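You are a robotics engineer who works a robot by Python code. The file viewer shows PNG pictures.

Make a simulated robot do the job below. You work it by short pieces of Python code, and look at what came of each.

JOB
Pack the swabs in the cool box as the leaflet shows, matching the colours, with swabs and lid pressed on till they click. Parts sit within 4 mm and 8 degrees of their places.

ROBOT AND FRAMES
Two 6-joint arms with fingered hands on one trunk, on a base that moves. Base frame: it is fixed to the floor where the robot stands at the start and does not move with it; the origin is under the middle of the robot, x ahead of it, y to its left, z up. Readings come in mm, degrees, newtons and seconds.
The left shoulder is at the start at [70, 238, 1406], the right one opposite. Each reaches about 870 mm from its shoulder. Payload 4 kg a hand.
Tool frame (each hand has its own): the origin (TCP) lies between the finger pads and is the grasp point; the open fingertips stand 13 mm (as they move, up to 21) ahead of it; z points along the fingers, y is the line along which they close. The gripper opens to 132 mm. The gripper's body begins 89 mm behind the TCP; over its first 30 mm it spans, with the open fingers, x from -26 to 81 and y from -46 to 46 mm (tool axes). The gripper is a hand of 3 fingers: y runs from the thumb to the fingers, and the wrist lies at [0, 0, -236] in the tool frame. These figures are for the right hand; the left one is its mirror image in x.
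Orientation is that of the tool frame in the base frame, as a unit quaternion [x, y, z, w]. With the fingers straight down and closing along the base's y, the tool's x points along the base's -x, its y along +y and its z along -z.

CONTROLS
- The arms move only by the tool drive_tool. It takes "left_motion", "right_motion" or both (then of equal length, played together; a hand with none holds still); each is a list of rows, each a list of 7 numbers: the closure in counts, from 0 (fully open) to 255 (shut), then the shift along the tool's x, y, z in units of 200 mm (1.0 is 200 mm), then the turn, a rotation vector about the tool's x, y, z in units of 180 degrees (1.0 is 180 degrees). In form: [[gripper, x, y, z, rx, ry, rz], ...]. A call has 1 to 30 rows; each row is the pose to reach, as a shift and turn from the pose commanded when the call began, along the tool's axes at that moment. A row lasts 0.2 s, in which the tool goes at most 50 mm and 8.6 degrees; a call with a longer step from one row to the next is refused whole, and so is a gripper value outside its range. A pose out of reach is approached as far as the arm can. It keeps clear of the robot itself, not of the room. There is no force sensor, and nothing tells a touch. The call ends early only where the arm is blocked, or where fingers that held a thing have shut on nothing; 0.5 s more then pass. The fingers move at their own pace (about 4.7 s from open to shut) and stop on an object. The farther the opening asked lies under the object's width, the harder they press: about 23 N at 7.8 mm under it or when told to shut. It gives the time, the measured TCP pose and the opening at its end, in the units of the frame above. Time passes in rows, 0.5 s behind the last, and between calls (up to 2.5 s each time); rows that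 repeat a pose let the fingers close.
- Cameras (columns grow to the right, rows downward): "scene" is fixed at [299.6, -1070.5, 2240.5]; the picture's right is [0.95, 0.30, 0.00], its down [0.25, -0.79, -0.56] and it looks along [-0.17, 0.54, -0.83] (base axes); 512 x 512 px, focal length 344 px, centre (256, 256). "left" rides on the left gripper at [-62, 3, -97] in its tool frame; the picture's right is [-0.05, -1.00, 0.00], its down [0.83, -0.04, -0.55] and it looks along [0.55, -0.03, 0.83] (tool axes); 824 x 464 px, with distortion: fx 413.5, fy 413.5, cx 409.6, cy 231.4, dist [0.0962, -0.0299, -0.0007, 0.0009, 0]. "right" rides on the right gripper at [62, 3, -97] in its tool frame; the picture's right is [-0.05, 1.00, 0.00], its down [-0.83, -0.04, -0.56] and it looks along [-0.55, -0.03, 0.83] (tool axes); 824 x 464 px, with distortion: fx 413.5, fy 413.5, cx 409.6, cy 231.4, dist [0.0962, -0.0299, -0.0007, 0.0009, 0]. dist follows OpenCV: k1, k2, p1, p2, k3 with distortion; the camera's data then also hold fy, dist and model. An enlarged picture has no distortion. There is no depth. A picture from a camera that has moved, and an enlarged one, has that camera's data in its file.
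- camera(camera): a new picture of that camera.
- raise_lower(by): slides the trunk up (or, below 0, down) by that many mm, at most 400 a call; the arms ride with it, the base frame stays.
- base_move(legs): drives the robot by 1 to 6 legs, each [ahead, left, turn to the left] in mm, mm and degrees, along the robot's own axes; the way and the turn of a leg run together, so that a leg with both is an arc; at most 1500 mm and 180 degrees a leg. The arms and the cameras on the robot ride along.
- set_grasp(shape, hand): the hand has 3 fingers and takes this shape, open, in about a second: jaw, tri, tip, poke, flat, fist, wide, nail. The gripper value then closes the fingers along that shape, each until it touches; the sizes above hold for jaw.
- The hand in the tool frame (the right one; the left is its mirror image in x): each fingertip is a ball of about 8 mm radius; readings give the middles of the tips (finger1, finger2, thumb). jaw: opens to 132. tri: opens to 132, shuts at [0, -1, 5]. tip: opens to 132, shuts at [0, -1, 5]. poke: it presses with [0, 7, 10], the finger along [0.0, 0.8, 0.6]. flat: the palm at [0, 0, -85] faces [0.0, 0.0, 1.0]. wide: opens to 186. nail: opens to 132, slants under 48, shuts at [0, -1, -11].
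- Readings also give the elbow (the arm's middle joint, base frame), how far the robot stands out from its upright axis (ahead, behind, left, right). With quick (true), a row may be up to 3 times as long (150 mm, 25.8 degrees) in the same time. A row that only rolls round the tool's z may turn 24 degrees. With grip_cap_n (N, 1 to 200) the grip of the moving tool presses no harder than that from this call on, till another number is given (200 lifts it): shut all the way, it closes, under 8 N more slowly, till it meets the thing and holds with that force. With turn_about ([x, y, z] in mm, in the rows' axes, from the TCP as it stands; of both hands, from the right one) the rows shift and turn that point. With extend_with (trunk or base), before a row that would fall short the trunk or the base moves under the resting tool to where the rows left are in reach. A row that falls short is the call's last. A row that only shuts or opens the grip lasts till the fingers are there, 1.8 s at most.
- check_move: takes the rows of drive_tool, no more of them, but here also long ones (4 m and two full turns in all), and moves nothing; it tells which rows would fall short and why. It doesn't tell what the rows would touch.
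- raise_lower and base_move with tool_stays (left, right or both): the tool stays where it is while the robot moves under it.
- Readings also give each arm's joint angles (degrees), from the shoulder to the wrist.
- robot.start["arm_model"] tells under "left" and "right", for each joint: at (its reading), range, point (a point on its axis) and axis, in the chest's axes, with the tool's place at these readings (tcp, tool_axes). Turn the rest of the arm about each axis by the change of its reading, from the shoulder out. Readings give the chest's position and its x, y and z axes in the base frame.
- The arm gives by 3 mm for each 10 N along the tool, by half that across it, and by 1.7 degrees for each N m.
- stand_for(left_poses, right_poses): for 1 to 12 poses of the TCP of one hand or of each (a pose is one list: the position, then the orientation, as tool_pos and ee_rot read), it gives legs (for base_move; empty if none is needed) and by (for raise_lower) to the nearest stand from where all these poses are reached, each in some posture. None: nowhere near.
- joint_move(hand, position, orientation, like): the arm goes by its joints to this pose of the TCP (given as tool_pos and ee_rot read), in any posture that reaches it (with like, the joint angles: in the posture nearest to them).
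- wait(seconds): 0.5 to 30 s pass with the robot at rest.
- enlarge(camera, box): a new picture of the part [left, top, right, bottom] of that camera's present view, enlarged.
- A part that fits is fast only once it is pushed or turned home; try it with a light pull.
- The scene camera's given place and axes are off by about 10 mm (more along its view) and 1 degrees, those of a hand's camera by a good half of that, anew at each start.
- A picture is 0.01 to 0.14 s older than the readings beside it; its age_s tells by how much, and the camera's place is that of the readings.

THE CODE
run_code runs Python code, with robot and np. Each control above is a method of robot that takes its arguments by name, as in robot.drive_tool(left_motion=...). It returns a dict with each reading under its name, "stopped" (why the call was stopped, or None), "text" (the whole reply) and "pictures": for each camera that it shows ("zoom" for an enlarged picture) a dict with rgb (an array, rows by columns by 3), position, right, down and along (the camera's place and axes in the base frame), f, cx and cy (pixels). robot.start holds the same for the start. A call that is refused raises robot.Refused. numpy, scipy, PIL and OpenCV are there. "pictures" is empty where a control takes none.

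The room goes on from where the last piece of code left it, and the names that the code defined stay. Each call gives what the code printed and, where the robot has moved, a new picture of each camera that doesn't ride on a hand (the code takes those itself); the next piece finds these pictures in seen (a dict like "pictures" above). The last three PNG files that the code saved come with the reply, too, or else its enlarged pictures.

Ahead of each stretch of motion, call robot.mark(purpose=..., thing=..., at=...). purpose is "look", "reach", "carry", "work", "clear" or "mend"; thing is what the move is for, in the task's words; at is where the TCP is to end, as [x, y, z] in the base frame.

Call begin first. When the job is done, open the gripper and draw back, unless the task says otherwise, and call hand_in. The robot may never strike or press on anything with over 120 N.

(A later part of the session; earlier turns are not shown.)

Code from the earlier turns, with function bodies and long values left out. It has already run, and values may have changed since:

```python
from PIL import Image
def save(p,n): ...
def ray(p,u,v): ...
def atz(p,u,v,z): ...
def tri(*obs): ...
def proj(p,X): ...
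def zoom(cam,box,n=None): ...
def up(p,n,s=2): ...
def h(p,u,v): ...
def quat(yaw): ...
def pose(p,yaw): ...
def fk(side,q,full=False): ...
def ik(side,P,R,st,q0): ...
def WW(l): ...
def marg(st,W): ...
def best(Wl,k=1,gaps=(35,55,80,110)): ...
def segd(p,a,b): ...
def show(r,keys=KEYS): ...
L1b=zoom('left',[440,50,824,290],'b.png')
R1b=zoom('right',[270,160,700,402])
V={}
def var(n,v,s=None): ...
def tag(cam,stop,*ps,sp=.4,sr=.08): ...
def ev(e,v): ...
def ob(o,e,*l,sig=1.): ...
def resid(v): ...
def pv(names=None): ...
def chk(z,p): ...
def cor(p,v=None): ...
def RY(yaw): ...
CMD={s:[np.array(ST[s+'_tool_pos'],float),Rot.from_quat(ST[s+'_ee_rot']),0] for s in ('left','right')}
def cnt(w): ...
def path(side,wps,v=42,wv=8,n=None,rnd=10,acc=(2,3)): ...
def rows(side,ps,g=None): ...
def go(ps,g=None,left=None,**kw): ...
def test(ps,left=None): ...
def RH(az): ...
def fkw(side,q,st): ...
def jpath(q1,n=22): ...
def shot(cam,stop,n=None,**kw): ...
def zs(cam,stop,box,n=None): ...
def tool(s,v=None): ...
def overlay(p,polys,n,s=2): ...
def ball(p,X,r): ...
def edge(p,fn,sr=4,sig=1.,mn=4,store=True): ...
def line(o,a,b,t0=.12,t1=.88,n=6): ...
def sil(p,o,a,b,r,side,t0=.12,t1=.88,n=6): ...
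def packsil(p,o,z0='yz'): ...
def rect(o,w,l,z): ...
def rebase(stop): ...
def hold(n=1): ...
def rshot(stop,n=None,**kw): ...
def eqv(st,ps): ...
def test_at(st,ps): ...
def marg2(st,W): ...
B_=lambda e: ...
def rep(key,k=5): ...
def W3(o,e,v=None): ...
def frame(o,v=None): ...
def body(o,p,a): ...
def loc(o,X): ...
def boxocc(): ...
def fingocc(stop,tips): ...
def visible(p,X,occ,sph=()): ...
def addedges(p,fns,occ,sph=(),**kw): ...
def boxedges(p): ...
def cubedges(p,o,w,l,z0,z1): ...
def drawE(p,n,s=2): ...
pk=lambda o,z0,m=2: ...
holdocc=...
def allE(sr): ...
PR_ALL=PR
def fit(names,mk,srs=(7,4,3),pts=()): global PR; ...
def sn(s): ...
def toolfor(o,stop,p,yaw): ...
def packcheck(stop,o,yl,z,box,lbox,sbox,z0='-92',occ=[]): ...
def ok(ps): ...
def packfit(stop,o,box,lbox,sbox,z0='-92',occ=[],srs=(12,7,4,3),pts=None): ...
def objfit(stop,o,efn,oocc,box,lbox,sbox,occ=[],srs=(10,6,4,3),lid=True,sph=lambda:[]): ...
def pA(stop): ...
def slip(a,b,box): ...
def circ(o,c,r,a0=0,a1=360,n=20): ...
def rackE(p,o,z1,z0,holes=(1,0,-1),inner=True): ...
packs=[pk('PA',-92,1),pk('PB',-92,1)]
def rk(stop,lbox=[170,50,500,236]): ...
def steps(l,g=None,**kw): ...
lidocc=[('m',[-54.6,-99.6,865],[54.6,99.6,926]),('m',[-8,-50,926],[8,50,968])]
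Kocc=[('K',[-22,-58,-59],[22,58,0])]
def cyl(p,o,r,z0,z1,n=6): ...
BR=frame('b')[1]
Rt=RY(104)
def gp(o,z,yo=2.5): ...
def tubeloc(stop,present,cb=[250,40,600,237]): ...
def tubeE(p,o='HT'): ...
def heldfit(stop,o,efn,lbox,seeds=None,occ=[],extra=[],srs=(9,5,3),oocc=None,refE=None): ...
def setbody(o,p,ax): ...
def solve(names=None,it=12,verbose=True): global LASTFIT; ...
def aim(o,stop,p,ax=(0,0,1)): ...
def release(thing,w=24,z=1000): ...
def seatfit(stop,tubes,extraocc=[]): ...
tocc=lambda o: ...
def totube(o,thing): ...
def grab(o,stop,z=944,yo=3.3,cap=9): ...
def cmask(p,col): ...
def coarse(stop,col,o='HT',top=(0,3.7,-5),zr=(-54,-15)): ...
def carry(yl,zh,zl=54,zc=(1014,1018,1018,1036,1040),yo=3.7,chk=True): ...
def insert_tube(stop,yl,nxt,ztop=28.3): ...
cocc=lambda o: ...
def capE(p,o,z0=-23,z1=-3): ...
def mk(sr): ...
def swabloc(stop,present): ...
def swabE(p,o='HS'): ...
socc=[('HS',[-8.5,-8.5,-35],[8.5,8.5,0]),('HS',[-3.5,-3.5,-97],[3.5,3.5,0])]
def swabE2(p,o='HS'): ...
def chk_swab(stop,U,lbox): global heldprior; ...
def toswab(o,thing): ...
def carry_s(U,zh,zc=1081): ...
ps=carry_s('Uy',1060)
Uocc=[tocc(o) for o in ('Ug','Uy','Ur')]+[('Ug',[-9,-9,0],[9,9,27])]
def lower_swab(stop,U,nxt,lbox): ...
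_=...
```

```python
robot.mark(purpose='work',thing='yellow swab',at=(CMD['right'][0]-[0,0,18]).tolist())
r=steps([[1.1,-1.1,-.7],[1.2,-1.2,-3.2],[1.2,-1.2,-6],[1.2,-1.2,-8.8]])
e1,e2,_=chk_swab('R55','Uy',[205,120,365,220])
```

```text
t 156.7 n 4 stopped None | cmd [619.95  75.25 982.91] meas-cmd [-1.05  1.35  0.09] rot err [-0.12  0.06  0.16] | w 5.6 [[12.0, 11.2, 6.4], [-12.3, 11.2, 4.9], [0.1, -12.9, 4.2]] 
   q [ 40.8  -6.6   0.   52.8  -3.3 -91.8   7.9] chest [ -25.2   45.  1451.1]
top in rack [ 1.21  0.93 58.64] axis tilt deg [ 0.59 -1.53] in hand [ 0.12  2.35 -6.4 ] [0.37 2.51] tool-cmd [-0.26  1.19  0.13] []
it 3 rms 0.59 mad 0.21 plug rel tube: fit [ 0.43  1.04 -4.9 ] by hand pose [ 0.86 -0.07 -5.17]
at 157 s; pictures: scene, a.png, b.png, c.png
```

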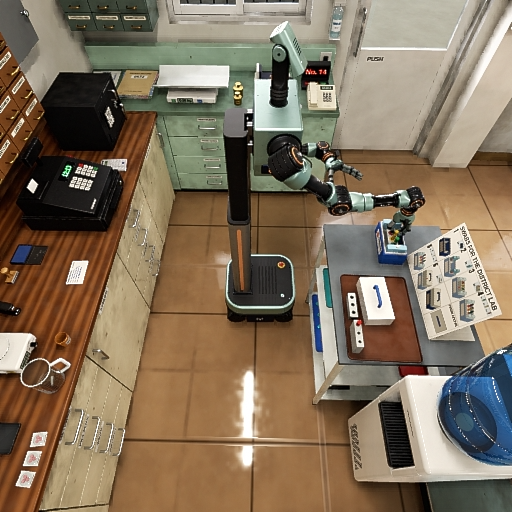

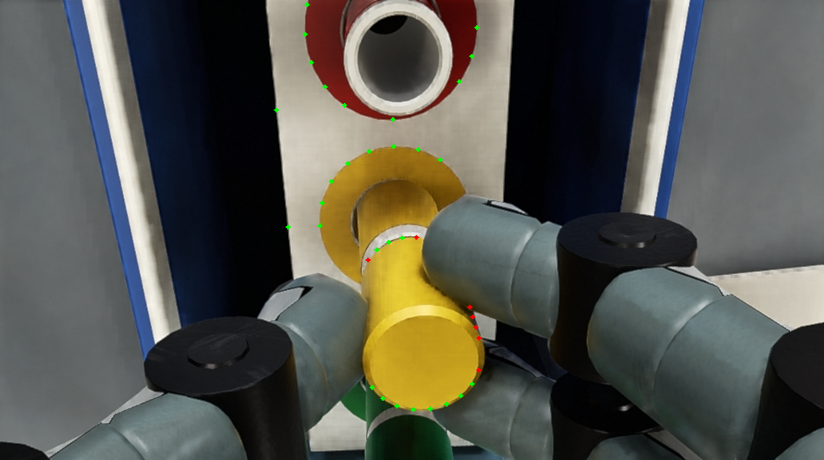

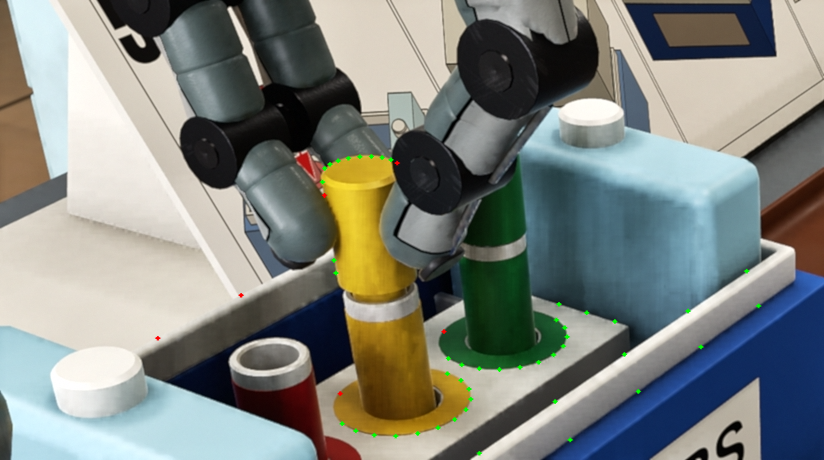

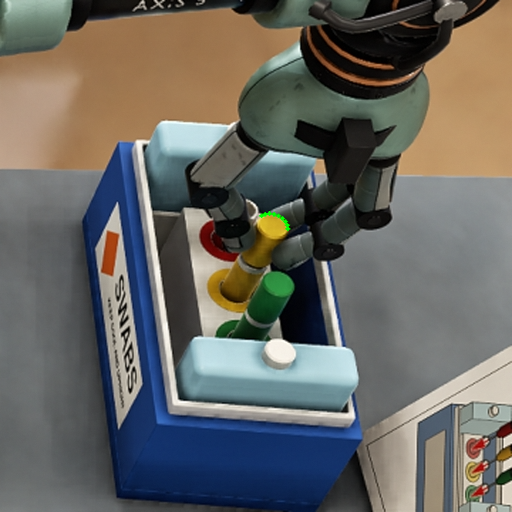

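```python
def press_pull(dx,dy,box):
    steps([[dx*.7,dy*.7,-2],[dx,dy,-4.5],[dx,dy,-7],[dx,dy,-9]],grip_cap_n=14)
    La=zoom('left',box);steps([[0,0,4],[0,0,8],[0,0,11]])
    Lb=zoom('left',box);Image.fromarray(np.hstack([La['rgb'][:,200:620],Lb['rgb'][:,200:620]])).save('a.png')
press_pull(-.6,-.4,[241,146,321,216])
```

```text
t 158.1 n 4 stopped None | cmd [619.45  74.73 973.91] meas-cmd [ 0.45 -0.23  3.69] rot err [-0.03 -0.01  0.15] | w 6.4 [[11.5, 10.3, 5.0], [-11.7, 10.2, 3.7], [-1.0, -11.7, 3.8]] 
   q [ 41.   -6.4   0.   51.5  -3.1 -90.5   7.9] chest [ -26.9   44.  1450.7]
t 159.2 n 3 stopped None | cmd [619.45  74.73 984.91] meas-cmd [ 0.05  0.17 -0.21] rot err [-0.14  0.22  0.16] | w 5.7 [[12.2, 9.7, 5.4], [-11.6, 10.7, 5.5], [-1.0, -11.7, 3.8]] 
   q [ 40.6  -6.5   0.   53.6  -3.3 -92.4   7.8] chest [ -26.3   44.9 1451. ]
at 159 s; pictures: scene, a.png
```

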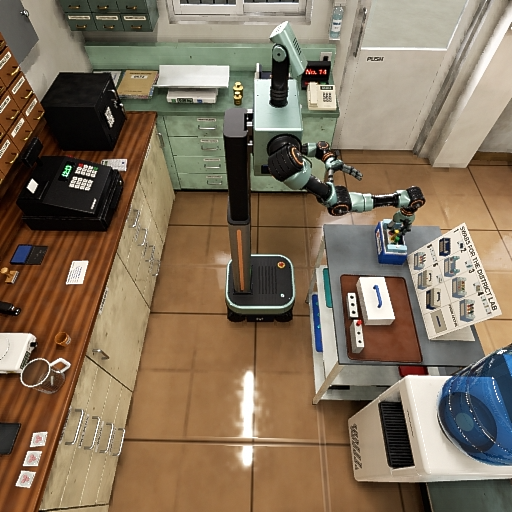

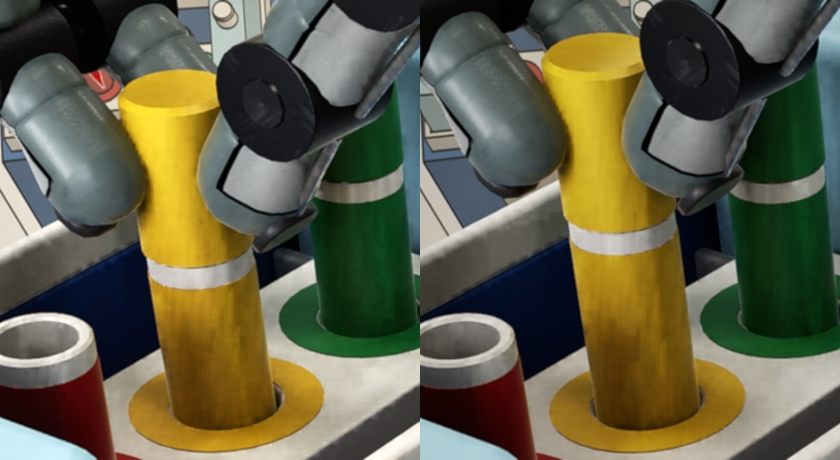

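```python
r=steps([[0,0,-4],[0,0,-7.3]])
release('yellow swab',z=1016)
toswab('Cr','red swab');swabloc('R56',['Cr']);_=zoom('left',[200,130,400,243],'c.png')
```

```text
t 160.0 n 2 stopped None | cmd [619.45  74.73 977.61] meas-cmd [-0.15  0.27  0.69] rot err [-0.14  0.22  0.16] | w 5.7 [[12.2, 9.7, 5.4], [-11.6, 10.7, 5.5], [-1.0, -11.7, 3.8]] 
   q [ 40.8  -6.4   0.   52.2  -3.2 -91.1   7.9] chest [ -26.7   44.9 1451. ]
t 162.0 n 4 stopped None | cmd [ 619.45   74.73 1016.  ] meas-cmd [-0.85  3.47  0.6 ] rot err [0.   0.   0.06] | w 24.2 [[11.7, 19.9, 5.6], [-12.2, 19.5, 4.9], [-0.6, -21.3, 4.7]] 
   q [ 42.8  -7.6   0.   55.4  -5.7 -98.3   8.3] chest [ -25.9   45.2 1451. ]
t 166.2 n 16 stopped None | cmd [ 524.82 -419.21  990.  ] meas-cmd [-0.12  2.01  2.3 ] rot err [0.   0.   0.06] | w 29.2 [[12.6, 23.1, 6.5], [-12.2, 23.0, 6.6], [0.1, -23.9, 3.2]] 
   q [ -5.8  63.    0.   78.2  64.5 -78.9  -6.8] chest [ -26.    43.4 1450.9]
R56t0=-0.95±0.23, R56t1=-1.02±0.23, R56t2=0.14±0.45, R56r0=0.01±0.08, R56r1=-0.02±0.09, R56r2=0.01±0.09
it 0 rms 0.29 mad 0.17
at 166 s; pictures: scene, a.png, b.png, c.png
```

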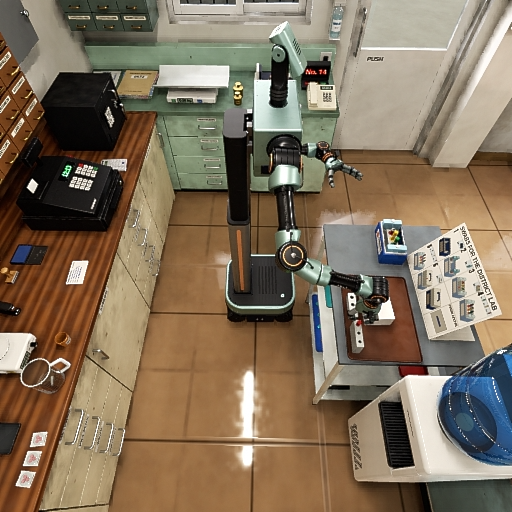

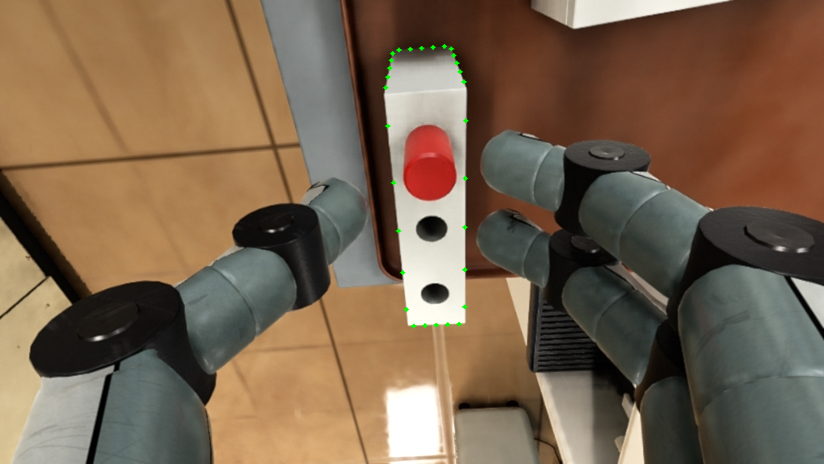

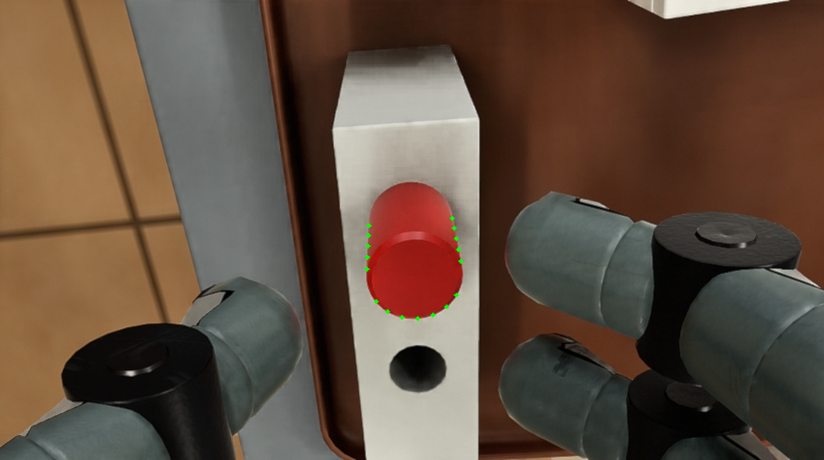

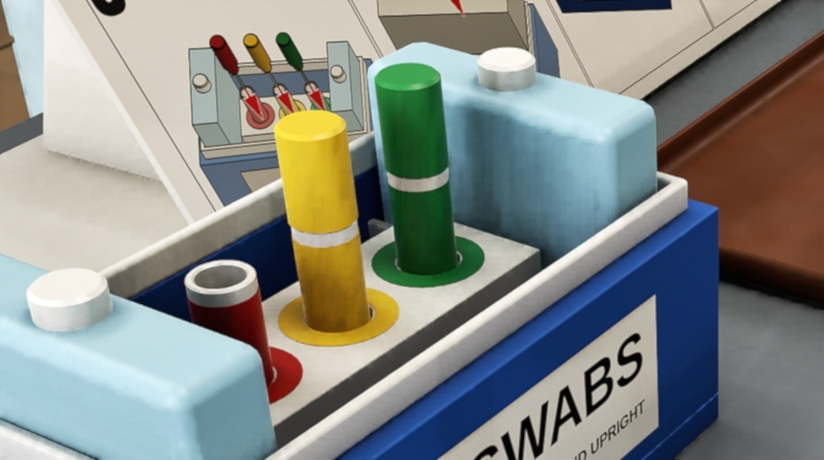

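```python
def carry_s(U,zh,zc=1082):
    G=CMD['right'][0];T=frame(U)[0]-Rt.apply([-.5,2,0]);T[2]=zh;v=T+BR@[28,-22,0];v[2]=zc
    return ok(path('right',[(G+[0,0,90],None,20),(G+[66,18,96],Rt,32),([652,-250,zc-18],Rt),([670,-70,zc],Rt),(v,Rt),([T[0],T[1],zc-4],Rt,28),(T,Rt,12)],rnd=7,acc=(2,2)))
grab('Cr','R56',z=960.5,yo=2.4)
ps=carry_s('Ur',1060);robot.mark(purpose='carry',thing='red swab',at=[*ps[-1][0][:2],980]);go(ps)
R57=rshot('R57');zs('right','R57',[200,20,660,279],'r.png');shot('left','L57',sp=1,sr=.12);zs('left','L57',[150,60,390,220],'l.png');zs('scene',None,[365,205,425,265],'a.png')
```

```text
rebase [-0.5   1.87  1.45] [0.16 0.06 0.02] reading-BA [0.38 0.14 0.85]
t 168.8 n 5 stopped None | cmd [ 524.63 -419.26  960.5 ] meas-cmd [-0.93 -1.64  0.2 ] rot err [-0.32 -0.04  0.22] | w 7.5 [[12.5, 11.8, 6.0], [-13.0, 10.6, 4.6], [0.2, -13.5, 3.9]] 
   q [ -2.8  57.4   0.   73.2  58.9 -78.3 -10.5] chest [ -26.1   43.5 1450.9]
t 174.7 n 24 stopped None | cmd [ 610.34  110.42 1060.  ] meas-cmd [ 0.76 -0.72 -2.7 ] rot err [-0.32 -0.04  0.22] | w 6.3 [[12.9, 12.6, 6.1], [-13.0, 10.6, 4.6], [0.2, -13.5, 3.9]] 
   q [  45.7  -11.7    0.    56.9   -8.7 -103.1   10.3] chest [ -24.9   44.  1451.3]
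at 175 s; pictures: scene, r.png, l.png, a.png
```

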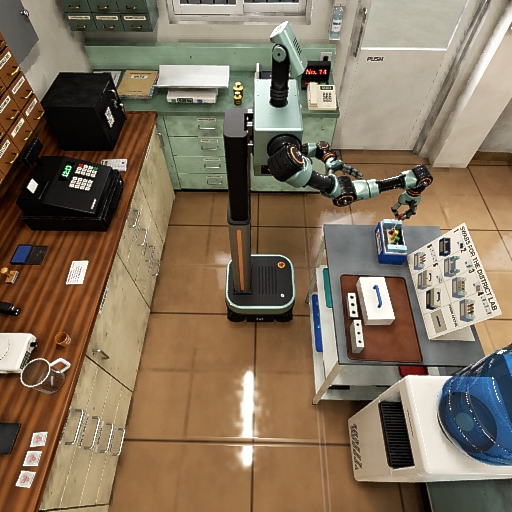

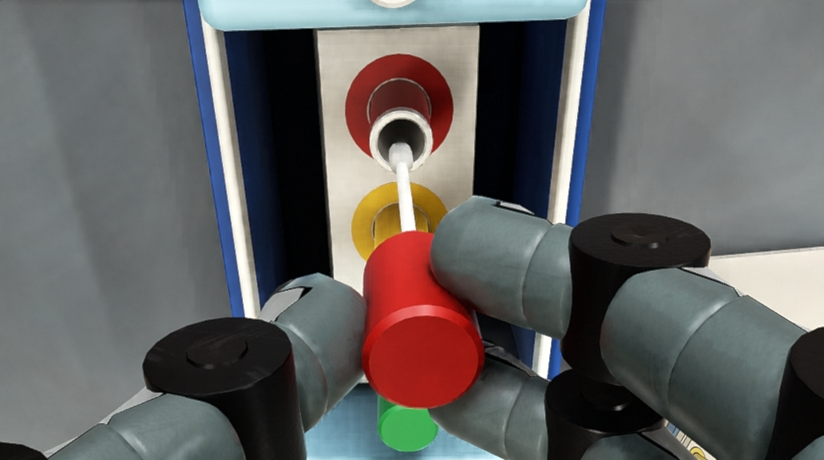

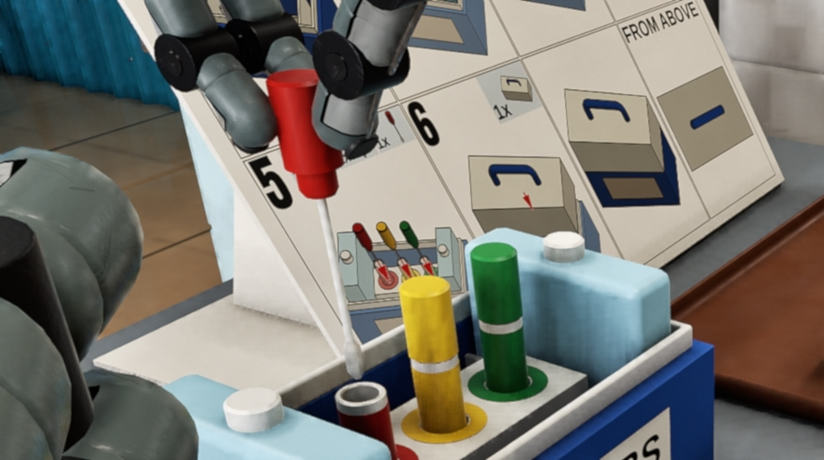

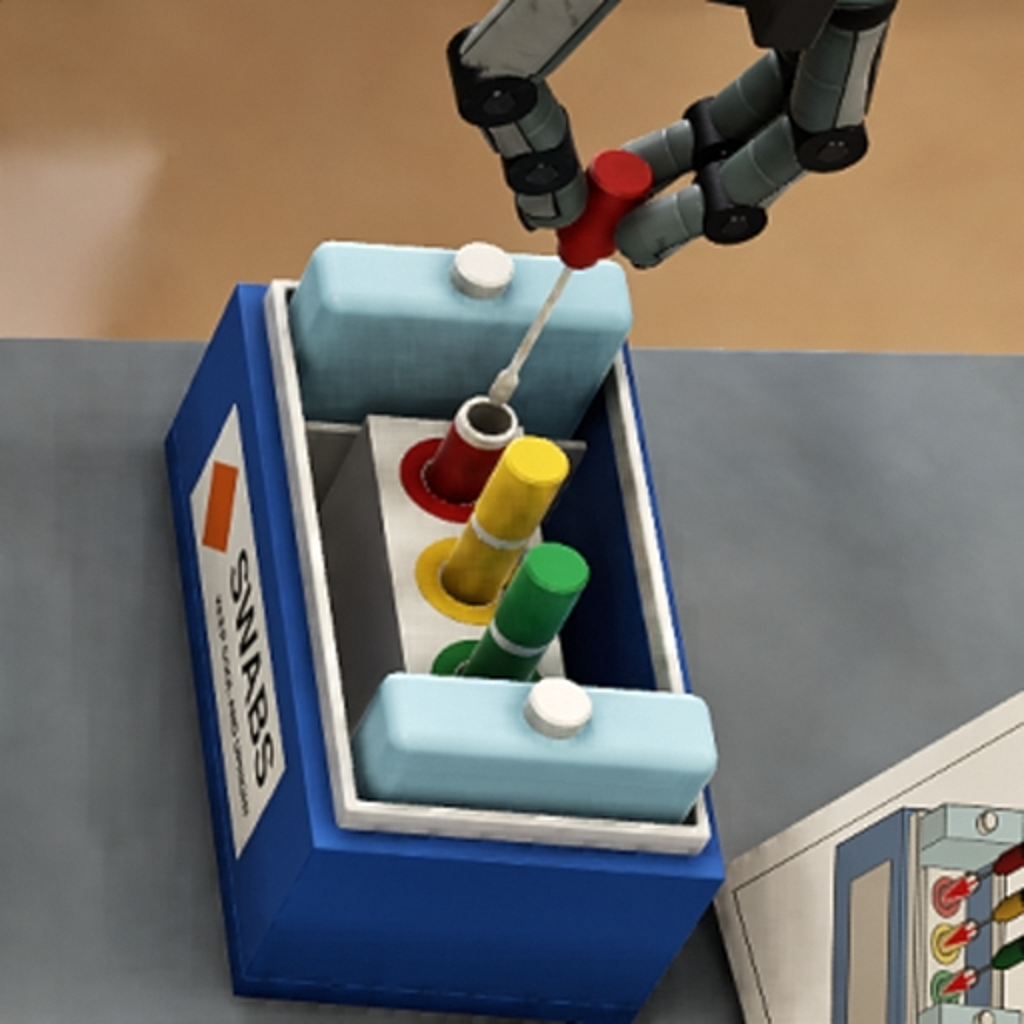

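```python
Uocc+=[('Uy',[-9,-9,0],[9,9,27])];X=W3('K','0,35.8,28.6');V['Urx'],V['Ury'],V['Ur_z']=X
body('HS',W3('K','0,36,133'),V['ba'])
_=heldfit('R57','HS',swabE,[150,60,390,220],seeds=[('0,0,0','Ra',423.5,360),('0,0,0','L',293.5,76),('0,0,0','S',310,87),('0,0,-90','L',353.5,358),('0,0,-90','S',252.5,192),('0,0,-90','Ra',401,156)],occ=Uocc,oocc=socc,srs=(4,3,3))
print(LASTFIT,'tip rel tube',[(W3('HS',f'0,0,{z}')-frame('Ur')[0])@BR for z in (0,-35,-98)],proj(cor(_[1]),frame('Ur')[0]),proj(cor(_[2]),frame('Ur')[0]))
if float(LASTFIT.split()[-1])<.3 and np.linalg.norm(proj(cor(_[1]),frame('Ur')[0])[0]-[401,142])<3.5:
    e1,e2,_=lower_swab('R57','Ur','R58',[180,130,340,230])
```

```text
top in rack [  0.94  36.7  132.98] axis tilt deg [0.75 0.48] in hand [ 0.31  2.35 -6.41] [0.11 0.82] tool-cmd [ 1.14  0.01 -2.51] []
it 1 rms 0.48 mad 0.2 tip rel tube [array([  1.37,   0.79, 104.37]), array([ 0.77,  0.53, 69.38]), array([-0.32,  0.06,  6.39])] [[400.52 142.06]] [[359.55 393.68]]
rebase [ 1.1   0.26 -2.51] [-0.32  0.1   0.05] reading-BA [-0.35 -0.98 -0.19]
t 177.4 n 11 stopped None | cmd [610.38 109.68 991.57] meas-cmd [-0.08 -2.48 -0.27] rot err [-0.1  -0.27  0.17] | w 6.3 [[12.9, 12.6, 6.1], [-13.0, 10.6, 4.6], [0.2, -13.5, 3.9]] 
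   q [ 43.1 -10.8   0.   49.5  -8.  -92.   10.8] chest [ -25.    43.9 1451.3]
top in rack [-0.93 34.49 66.13] axis tilt deg [ 1.08 -0.76] in hand [ 0.26  2.44 -6.45] [-0.8  2.2] tool-cmd [-0.84 -1.32 -1.01] []
it 1 rms 0.5 mad 0.24 plug rel tube: fit [-1.58 -0.85  2.54] by hand pose [-0.8  -1.35  2.49]
at 177 s; pictures: scene, a.png, b.png, c.png
```

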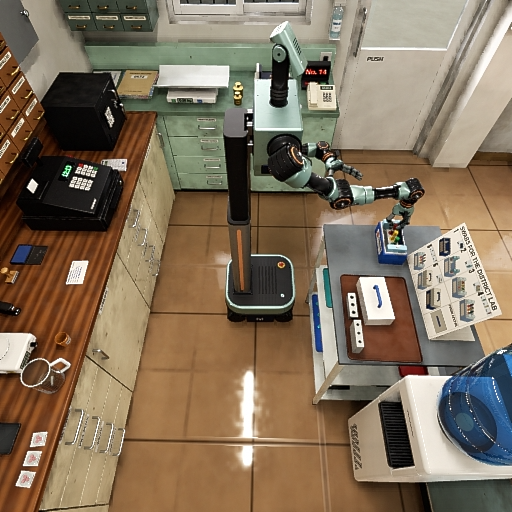

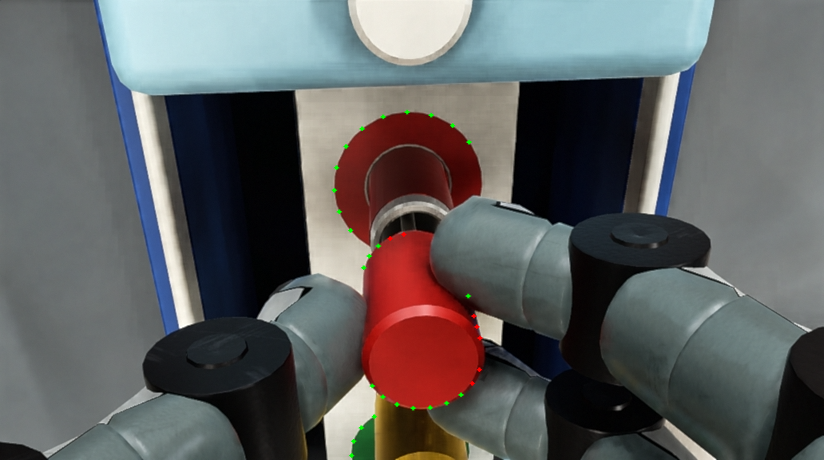

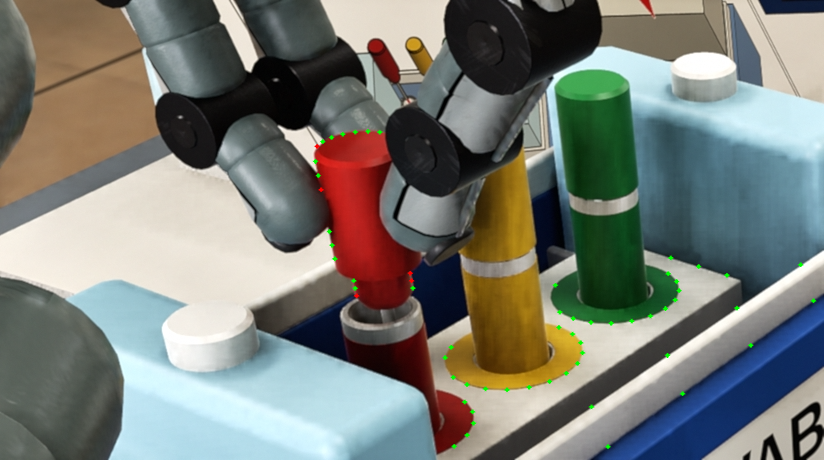

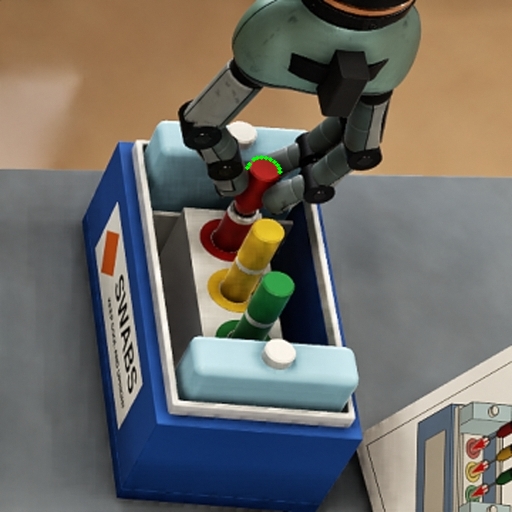

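```python
robot.mark(purpose='work',thing='red swab',at=(CMD['right'][0]-[0,0,16]).tolist())
r=steps([[.7,1,0],[.7,1,-2.3],[.7,1,-5],[.7,1,-7.5]])
e1,e2,_=chk_swab('R59','Ur',[180,130,340,230])
```

```text
t 178.4 n 4 stopped None | cmd [610.84 110.81 984.07] meas-cmd [ 0.06 -0.71 -0.17] rot err [-0.12 -0.11  0.17] | w 6.3 [[12.9, 12.6, 6.1], [-13.0, 10.6, 4.6], [0.2, -13.5, 3.9]] 
   q [ 43.6 -10.7   0.   47.2  -7.9 -90.3  11.1] chest [ -25.    43.9 1451.3]
top in rack [-0.23 35.93 58.76] axis tilt deg [ 0.78 -0.94] in hand [ 0.37  2.41 -6.58] [-0.92  1.93] tool-cmd [-0.84 -0.96 -1.02] []
it 2 rms 0.47 mad 0.25 plug rel tube: fit [-0.73  0.71 -4.83] by hand pose [-0.09  0.03 -5.01]
at 178 s; pictures: scene, a.png, b.png, c.png
```

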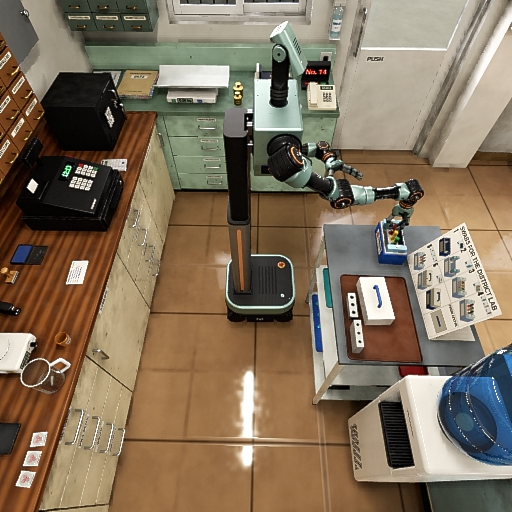

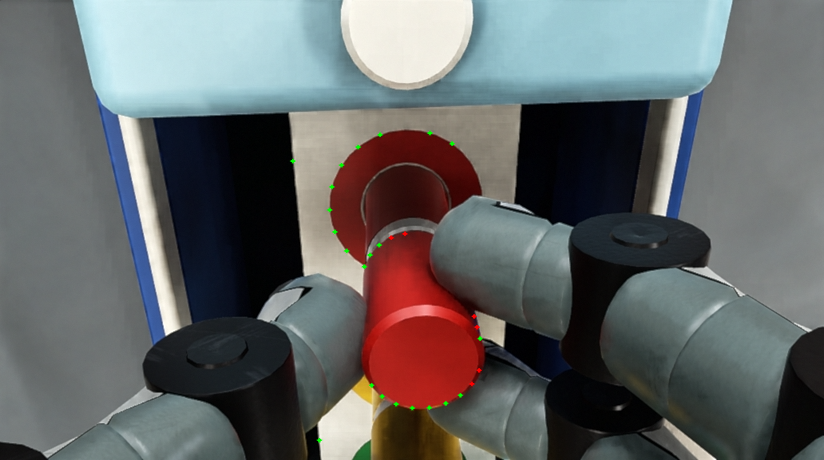

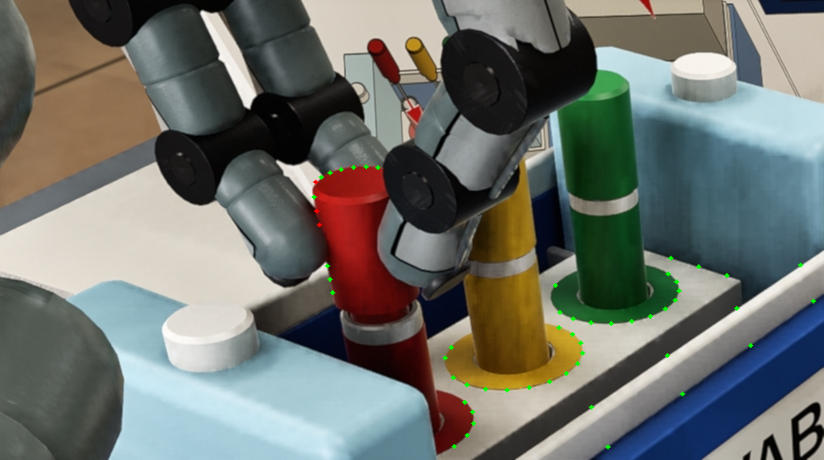

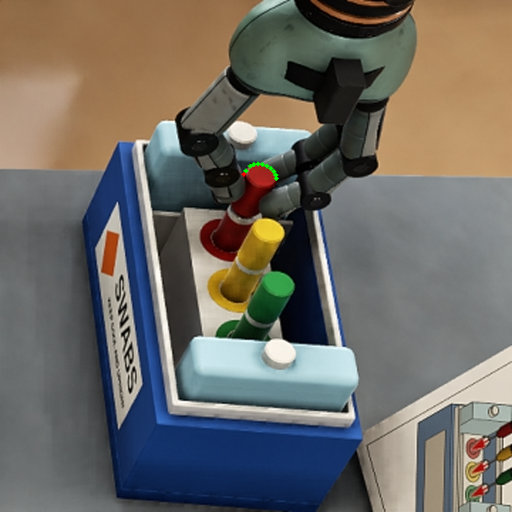

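```python
press_pull(0,0,[214,156,294,226])
```

```text
t 179.7 n 4 stopped None | cmd [610.84 110.81 975.07] meas-cmd [0.86 0.19 3.43] rot err [-0.08 -0.43  0.01] | w 7.6 [[11.5, 10.8, 4.6], [-12.3, 9.5, 5.5], [-0.5, -11.8, 4.1]] 
   q [ 43.8 -10.6   0.   45.8  -7.8 -88.8  11.2] chest [ -25.7   44.5 1449.7]
t 180.6 n 3 stopped None | cmd [610.84 110.81 986.07] meas-cmd [ 0.86 -2.31 -0.07] rot err [-0.01 -0.34  0.08] | w 7.5 [[12.3, 11.0, 5.6], [-11.7, 9.8, 5.0], [-0.5, -11.8, 4.1]] 
   q [ 43.5 -10.7   0.   48.   -7.9 -90.8  11. ] chest [ -24.5   45.  1451.2]
at 181 s; pictures: scene, a.png
```

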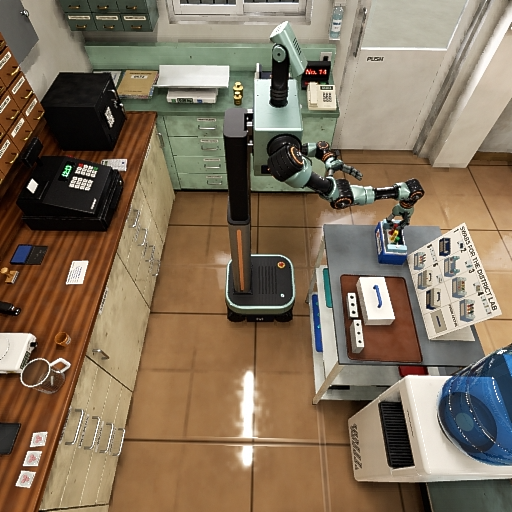

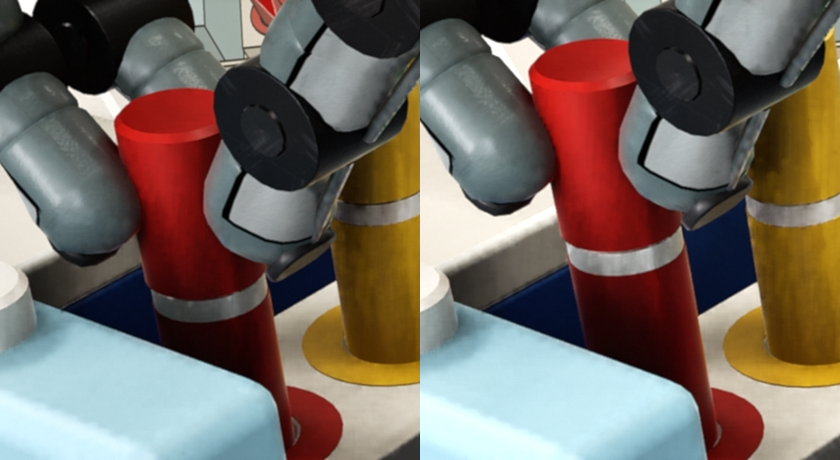

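```python
r=steps([[0,0,-4],[0,0,-7.3]])
release('red swab',z=1016)
stop='R60';ls='L60';Rf=rshot(stop);Ra=zs('right',stop,[170,20,690,313]);shot('left',ls,sp=1,sr=.12);Lb=zs('left',ls,[180,125,400,249]);Lc=zs('left',ls,[180,90,620,337]);Sz=zs('scene',None,[365,205,425,265])
Lh=zs('left',ls,[400,95,560,215]);Sh=zs('scene',None,[345,268,410,333])
Uocc+=[('Ur',[-9,-9,0],[9,9,27])];fo=fingocc(stop,Rf['tips'])
def mk0(sr):
    for p in (Rf,Lb,Lc,Sz): addedges(p,boxedges(p),boxocc()+packs+Kocc+Uocc,fo,sr=min(sr,5),sig=1.2)
    for p in (Ra,Lb,Sz): addedges(p,rackE(p,'K','0','yz-kz',inner=False),boxocc()+packs+Uocc,fo,sr=sr,sig=1.2)
    for p in (Lc,Lh,Sh): addedges(p,cubedges(p,'m','lw','ll','yz','lz'),lidocc[1:]+packs+holdocc[:1],fo,sr=min(sr,5),mn=8,sig=1.2)
fit(sn(stop)+sn(ls),mk0,srs=(8,4));fit(sn(stop)+sn(ls)+'Kx Ky Ka K_z bx by ba mx my ma'.split(),mk0,srs=(3,));print(LASTFIT);pv('Kx Ky Ka K_z bx by ba mx my ma')
for o,y in (('Fg',-36),('Fy',0),('Fr',36)):
    body(o,W3('K',f'0,{y},55'),V['ba']);fit([o+'x',o+'y',o+'_z'],lambda sr:[addedges(p,capE(p,o),[],fo,sr=sr) for p in (Lb,Sz,Rf)],srs=(6,3));print(o,loc('K',frame(o)[0]),LASTFIT)
for o in ('PA','PB'):
    fit([o+k_ for k_ in('x','y','_z','a')],lambda sr:[addedges(p,packsil(p,o,'-92'),boxocc()+Kocc+Uocc,fo+[(W3(o,'0,0,10'),9)],sr=sr) for p in (Lb,Sz,Rf)],srs=(6,3));print(o,loc('b',W3(o,'0,0,-92')),V[o+'a']-V['ba'],LASTFIT)
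var('hz',956);var('hrr',6.5);var('hx',0)
fit(['hz','hrr','hx'],lambda sr:[addedges(p,[sil(p,o,'hx,-26,hz','hx,26,hz','hrr',s) for s in(1,-1)],[],sr=sr) for p,o in ((Lh,'m'),(Sh,'m'),(R1b,'l'),(L1b,'l'))],srs=(8,4));pv('hz hrr hx');print(LASTFIT)
save(Ra,'a.png');save(Lb,'b.png');drawE(Lh,'c.png',1)
```

```text
t 181.4 n 2 stopped None | cmd [610.84 110.81 978.77] meas-cmd [ 0.86 -2.71  0.43] rot err [-0.1  -0.27  0.08] | w 7.5 [[12.3, 11.0, 5.6], [-11.7, 9.8, 5.0], [-0.5, -11.8, 4.1]] 
   q [ 43.7 -10.5   0.   46.3  -7.8 -89.3  11.1] chest [ -24.3   44.9 1451.2]
t 183.5 n 4 stopped None | cmd [ 610.84  110.81 1016.  ] meas-cmd [ 0.16 -1.71  0.9 ] rot err [ 0.11 -0.23  0.22] | w 24.5 [[11.9, 20.4, 4.4], [-11.7, 20.1, 5.2], [-0.5, -21.1, 3.9]] 
   q [ 44.2 -11.1   0.   52.1  -8.  -96.5  10.6] chest [ -24.1   45.  1451.2]
it 2 rms 0.34 mad 0.15
Kx=620.55±0.13, Ky=75.60±0.18, Ka=12.77±0.12, K_z=930.83±0.14, bx=619.43±0.09, by=75.57±0.17, ba=12.71±0.07, mx=586.78±0.15, my=-261.74±0.19, ma=19.05±0.08
Fg [  0.53 -36.33  55.  ] it 0 rms 0.58 mad 0.31
Fy [-0.16  0.55 55.29] it 1 rms 0.66 mad 0.38
Fr [-0.96 36.15 55.06] it 1 rms 0.53 mad 0.31
PA [  0.46 -75.51 871.16] 89.72348900230101 it 1 rms 0.63 mad 0.16
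PB [ -0.32  77.07 871.17] 90.2667686787587 it 0 rms 0.45 mad 0.31
hz=954.96±0.17, hrr=6.83±0.06, hx=-0.08±0.11
it 0 rms 0.16 mad 0.11
at 184 s; pictures: scene, a.png, b.png, c.png
```

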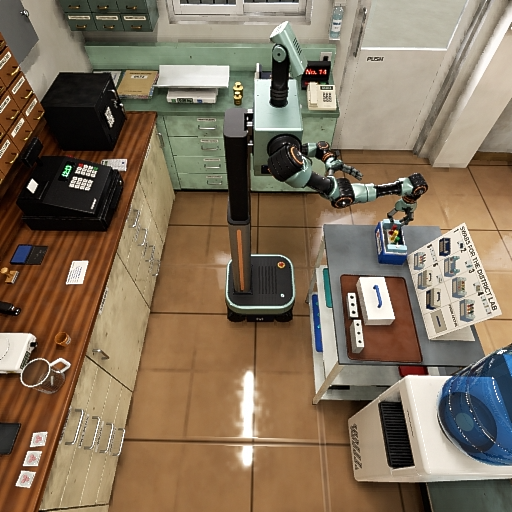

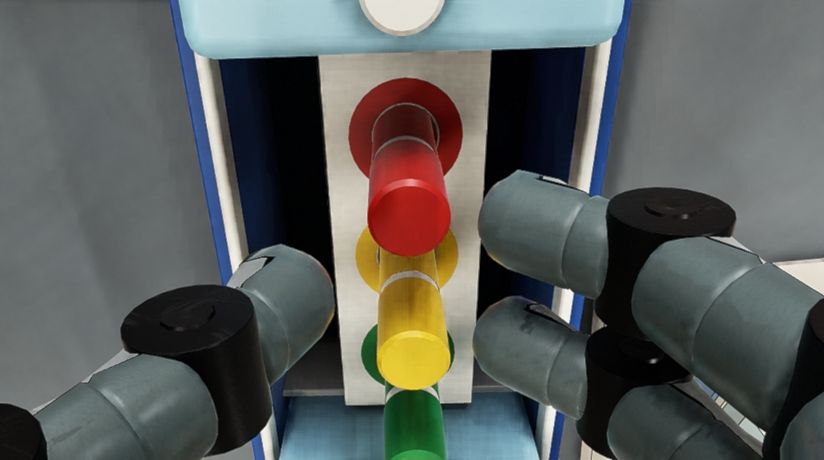

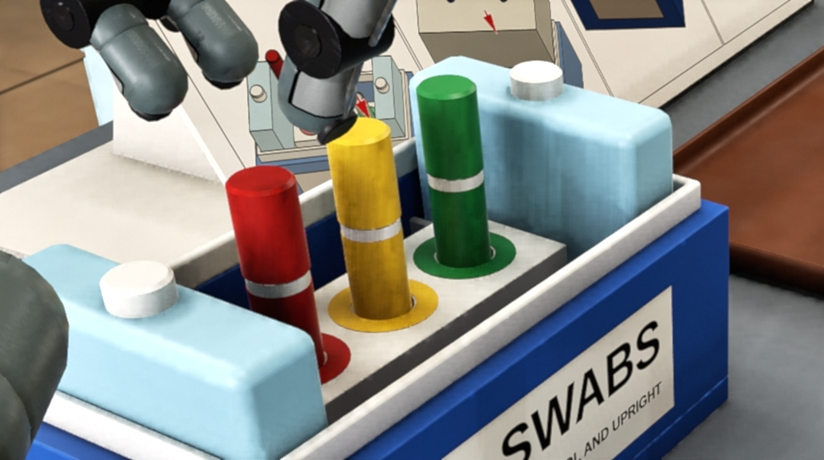

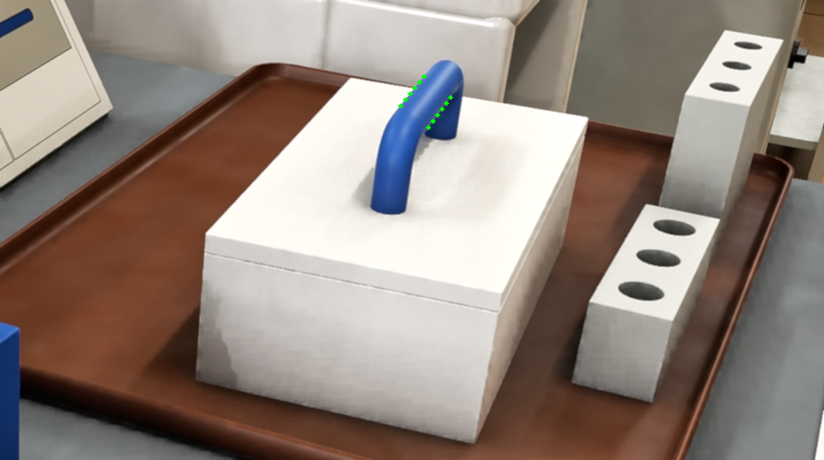

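```python
rebase('R60');Rl=RY(90+V['ma']);G=W3('m','0,0,959.2')+Rl.apply([0,.3,0]);H=G+[0,0,27]
ps=ok(path('right',[([612,-20,1018],Rt),([H[0]+4,H[1]+45,1008],Rl),(H,Rl,22)],rnd=14))
robot.mark(purpose='reach',thing='lid',at=G.tolist());go(ps,cnt(32))
R61=rshot('R61');R61a=zs('right','R61',[200,20,660,279]);Sh=zs('scene',None,[345,268,410,333])
for k_ in sn('R61')[:3]: PR_ALL[k_]=(0,1.)
fo=fingocc('R61',R61['tips'])
def mk(sr):
    addedges(R61,cubedges(R61,'m','lw','ll','yz','lz')+cubedges(R61,'t','tw','tl','yz','thz')+cubedges(R61,'s','shw','shl','yz','shz'),lidocc,fo,sr=sr,sig=1.2,mn=8)
    addedges(R61a,[sil(R61a,'m','0,-26,hz','0,26,hz','hrr',s) for s in(1,-1)],[],fo,sr=sr)
fit(sn('R61'),mk,srs=(10,5,3));print(LASTFIT);pv(' '.join(sn('R61')));drawE(R61,'a.png',1);drawE(R61a,'b.png',1)
```

```text
rebase [-0.08 -1.09  0.07] [-0.02 -0.15  0.1 ] reading-BA [ 0.24 -0.61  0.83]
t 187.2 n 13 stopped None | cmd [ 587.07 -261.64  986.2 ] meas-cmd [-2.37  1.14 -0.8 ] rot err [ 0.07  0.09 -0.5 ] | w 32.0 [[12.1, 23.8, 6.1], [-11.9, 24.2, 5.0], [-0.4, -24.5, 3.9]] 
   q [ 17.3  35.3   0.   77.6  33.9 -96.9  -7.8] chest [ -26.2   42.3 1449.7]
it 1 rms 0.22 mad 0.17
R61t0=-0.29±0.19, R61t1=0.30±0.38, R61t2=0.33±0.29, R61r0=-0.02±0.09, R61r1=-0.06±0.07, R61r2=0.04±0.07
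at 187 s; pictures: scene, a.png, b.png
```

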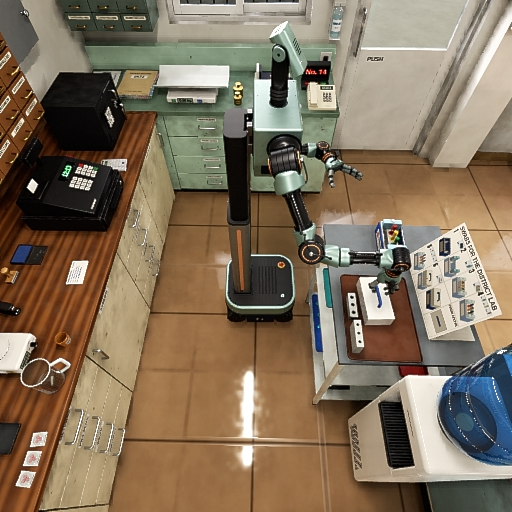

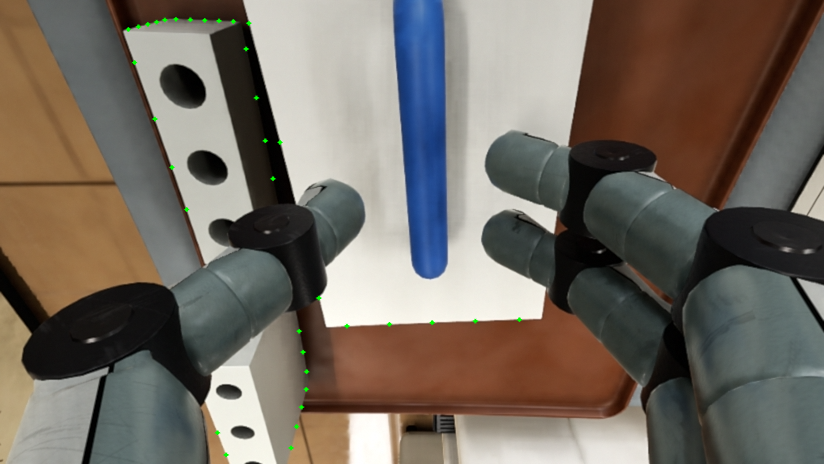

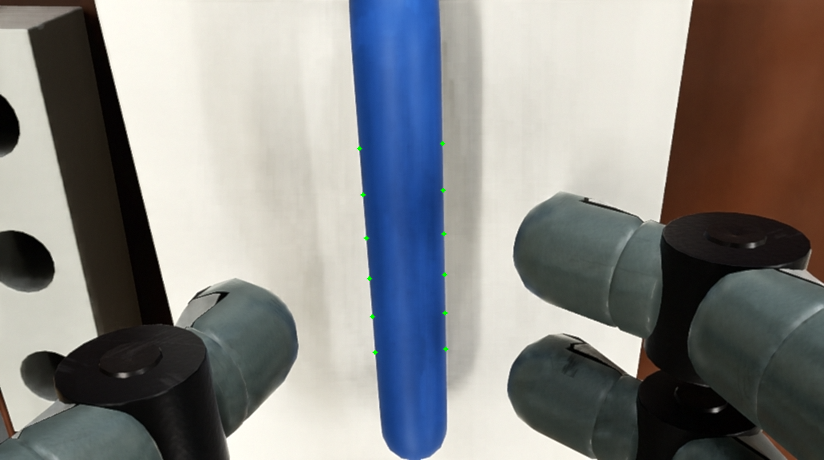

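```python
rebase('R61');ps=ok(path('right',[(G,Rl)],v=11,acc=(1,2)))
r=go(ps+[ps[-1]],[cnt(26)]*len(ps)+[255],grip_cap_n=200);assert 6<r['right_width']<15
R62=rshot('R62','r.png')
Rl2=RY(90+V['ba']);T=W3('b','0,0,1090')+Rl2.apply([0,.3,0])
full=ok(path('right',[(G+[3,0,50],None,18),([655,-170,1085],RY(105),34),([660,-60,1095],Rl2,34),(T,Rl2,30)],rnd=14))
robot.mark(purpose='carry',thing='lid',at=[T[0],T[1],1030])
k_=next(i for i,(p_,_) in enumerate(full) if p_[1]>-175)
go(path('right',[(G+[3,0,50],None,18),(full[k_][0],full[k_][1],32)],rnd=14,acc=(2,2)))
R63=rshot('R63','a.png');L63=shot('left','L63','l.png',sp=1,sr=.12)
```

```text
rebase [-1.23 -0.11 -0.75] [ 0.11  0.06 -0.56] reading-BA [-1.14  1.26 -0.05]
t 189.7 n 5 stopped None | cmd [ 587.07 -261.64  959.2 ] meas-cmd [-0.37  1.24  0.8 ] rot err [-0.16 -0.03  0.58] | w 11.5 [[11.4, 12.0, 4.6], [-12.4, 12.5, 4.9], [0.9, -12.5, 3.6]] 
   q [ 17.6  33.1   0.   73.3  31.1 -93.5 -10.7] chest [ -26.2   42.2 1449.7]
t 192.0 n 9 stopped None | cmd [ 654.47 -157.47 1084.92] meas-cmd [-1.57  1.67  0.18] rot err [0.16 0.02 0.34] | w 11.2 [[11.4, 12.0, 4.6], [-12.4, 12.5, 4.9], [0.9, -12.5, 3.6]] 
   q [  39.2   20.8    0.    70.7   17.2 -110.7   -4.3] chest [ -25.2   42.5 1451.4]
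at 192 s; pictures: scene, r.png, a.png, l.png
```

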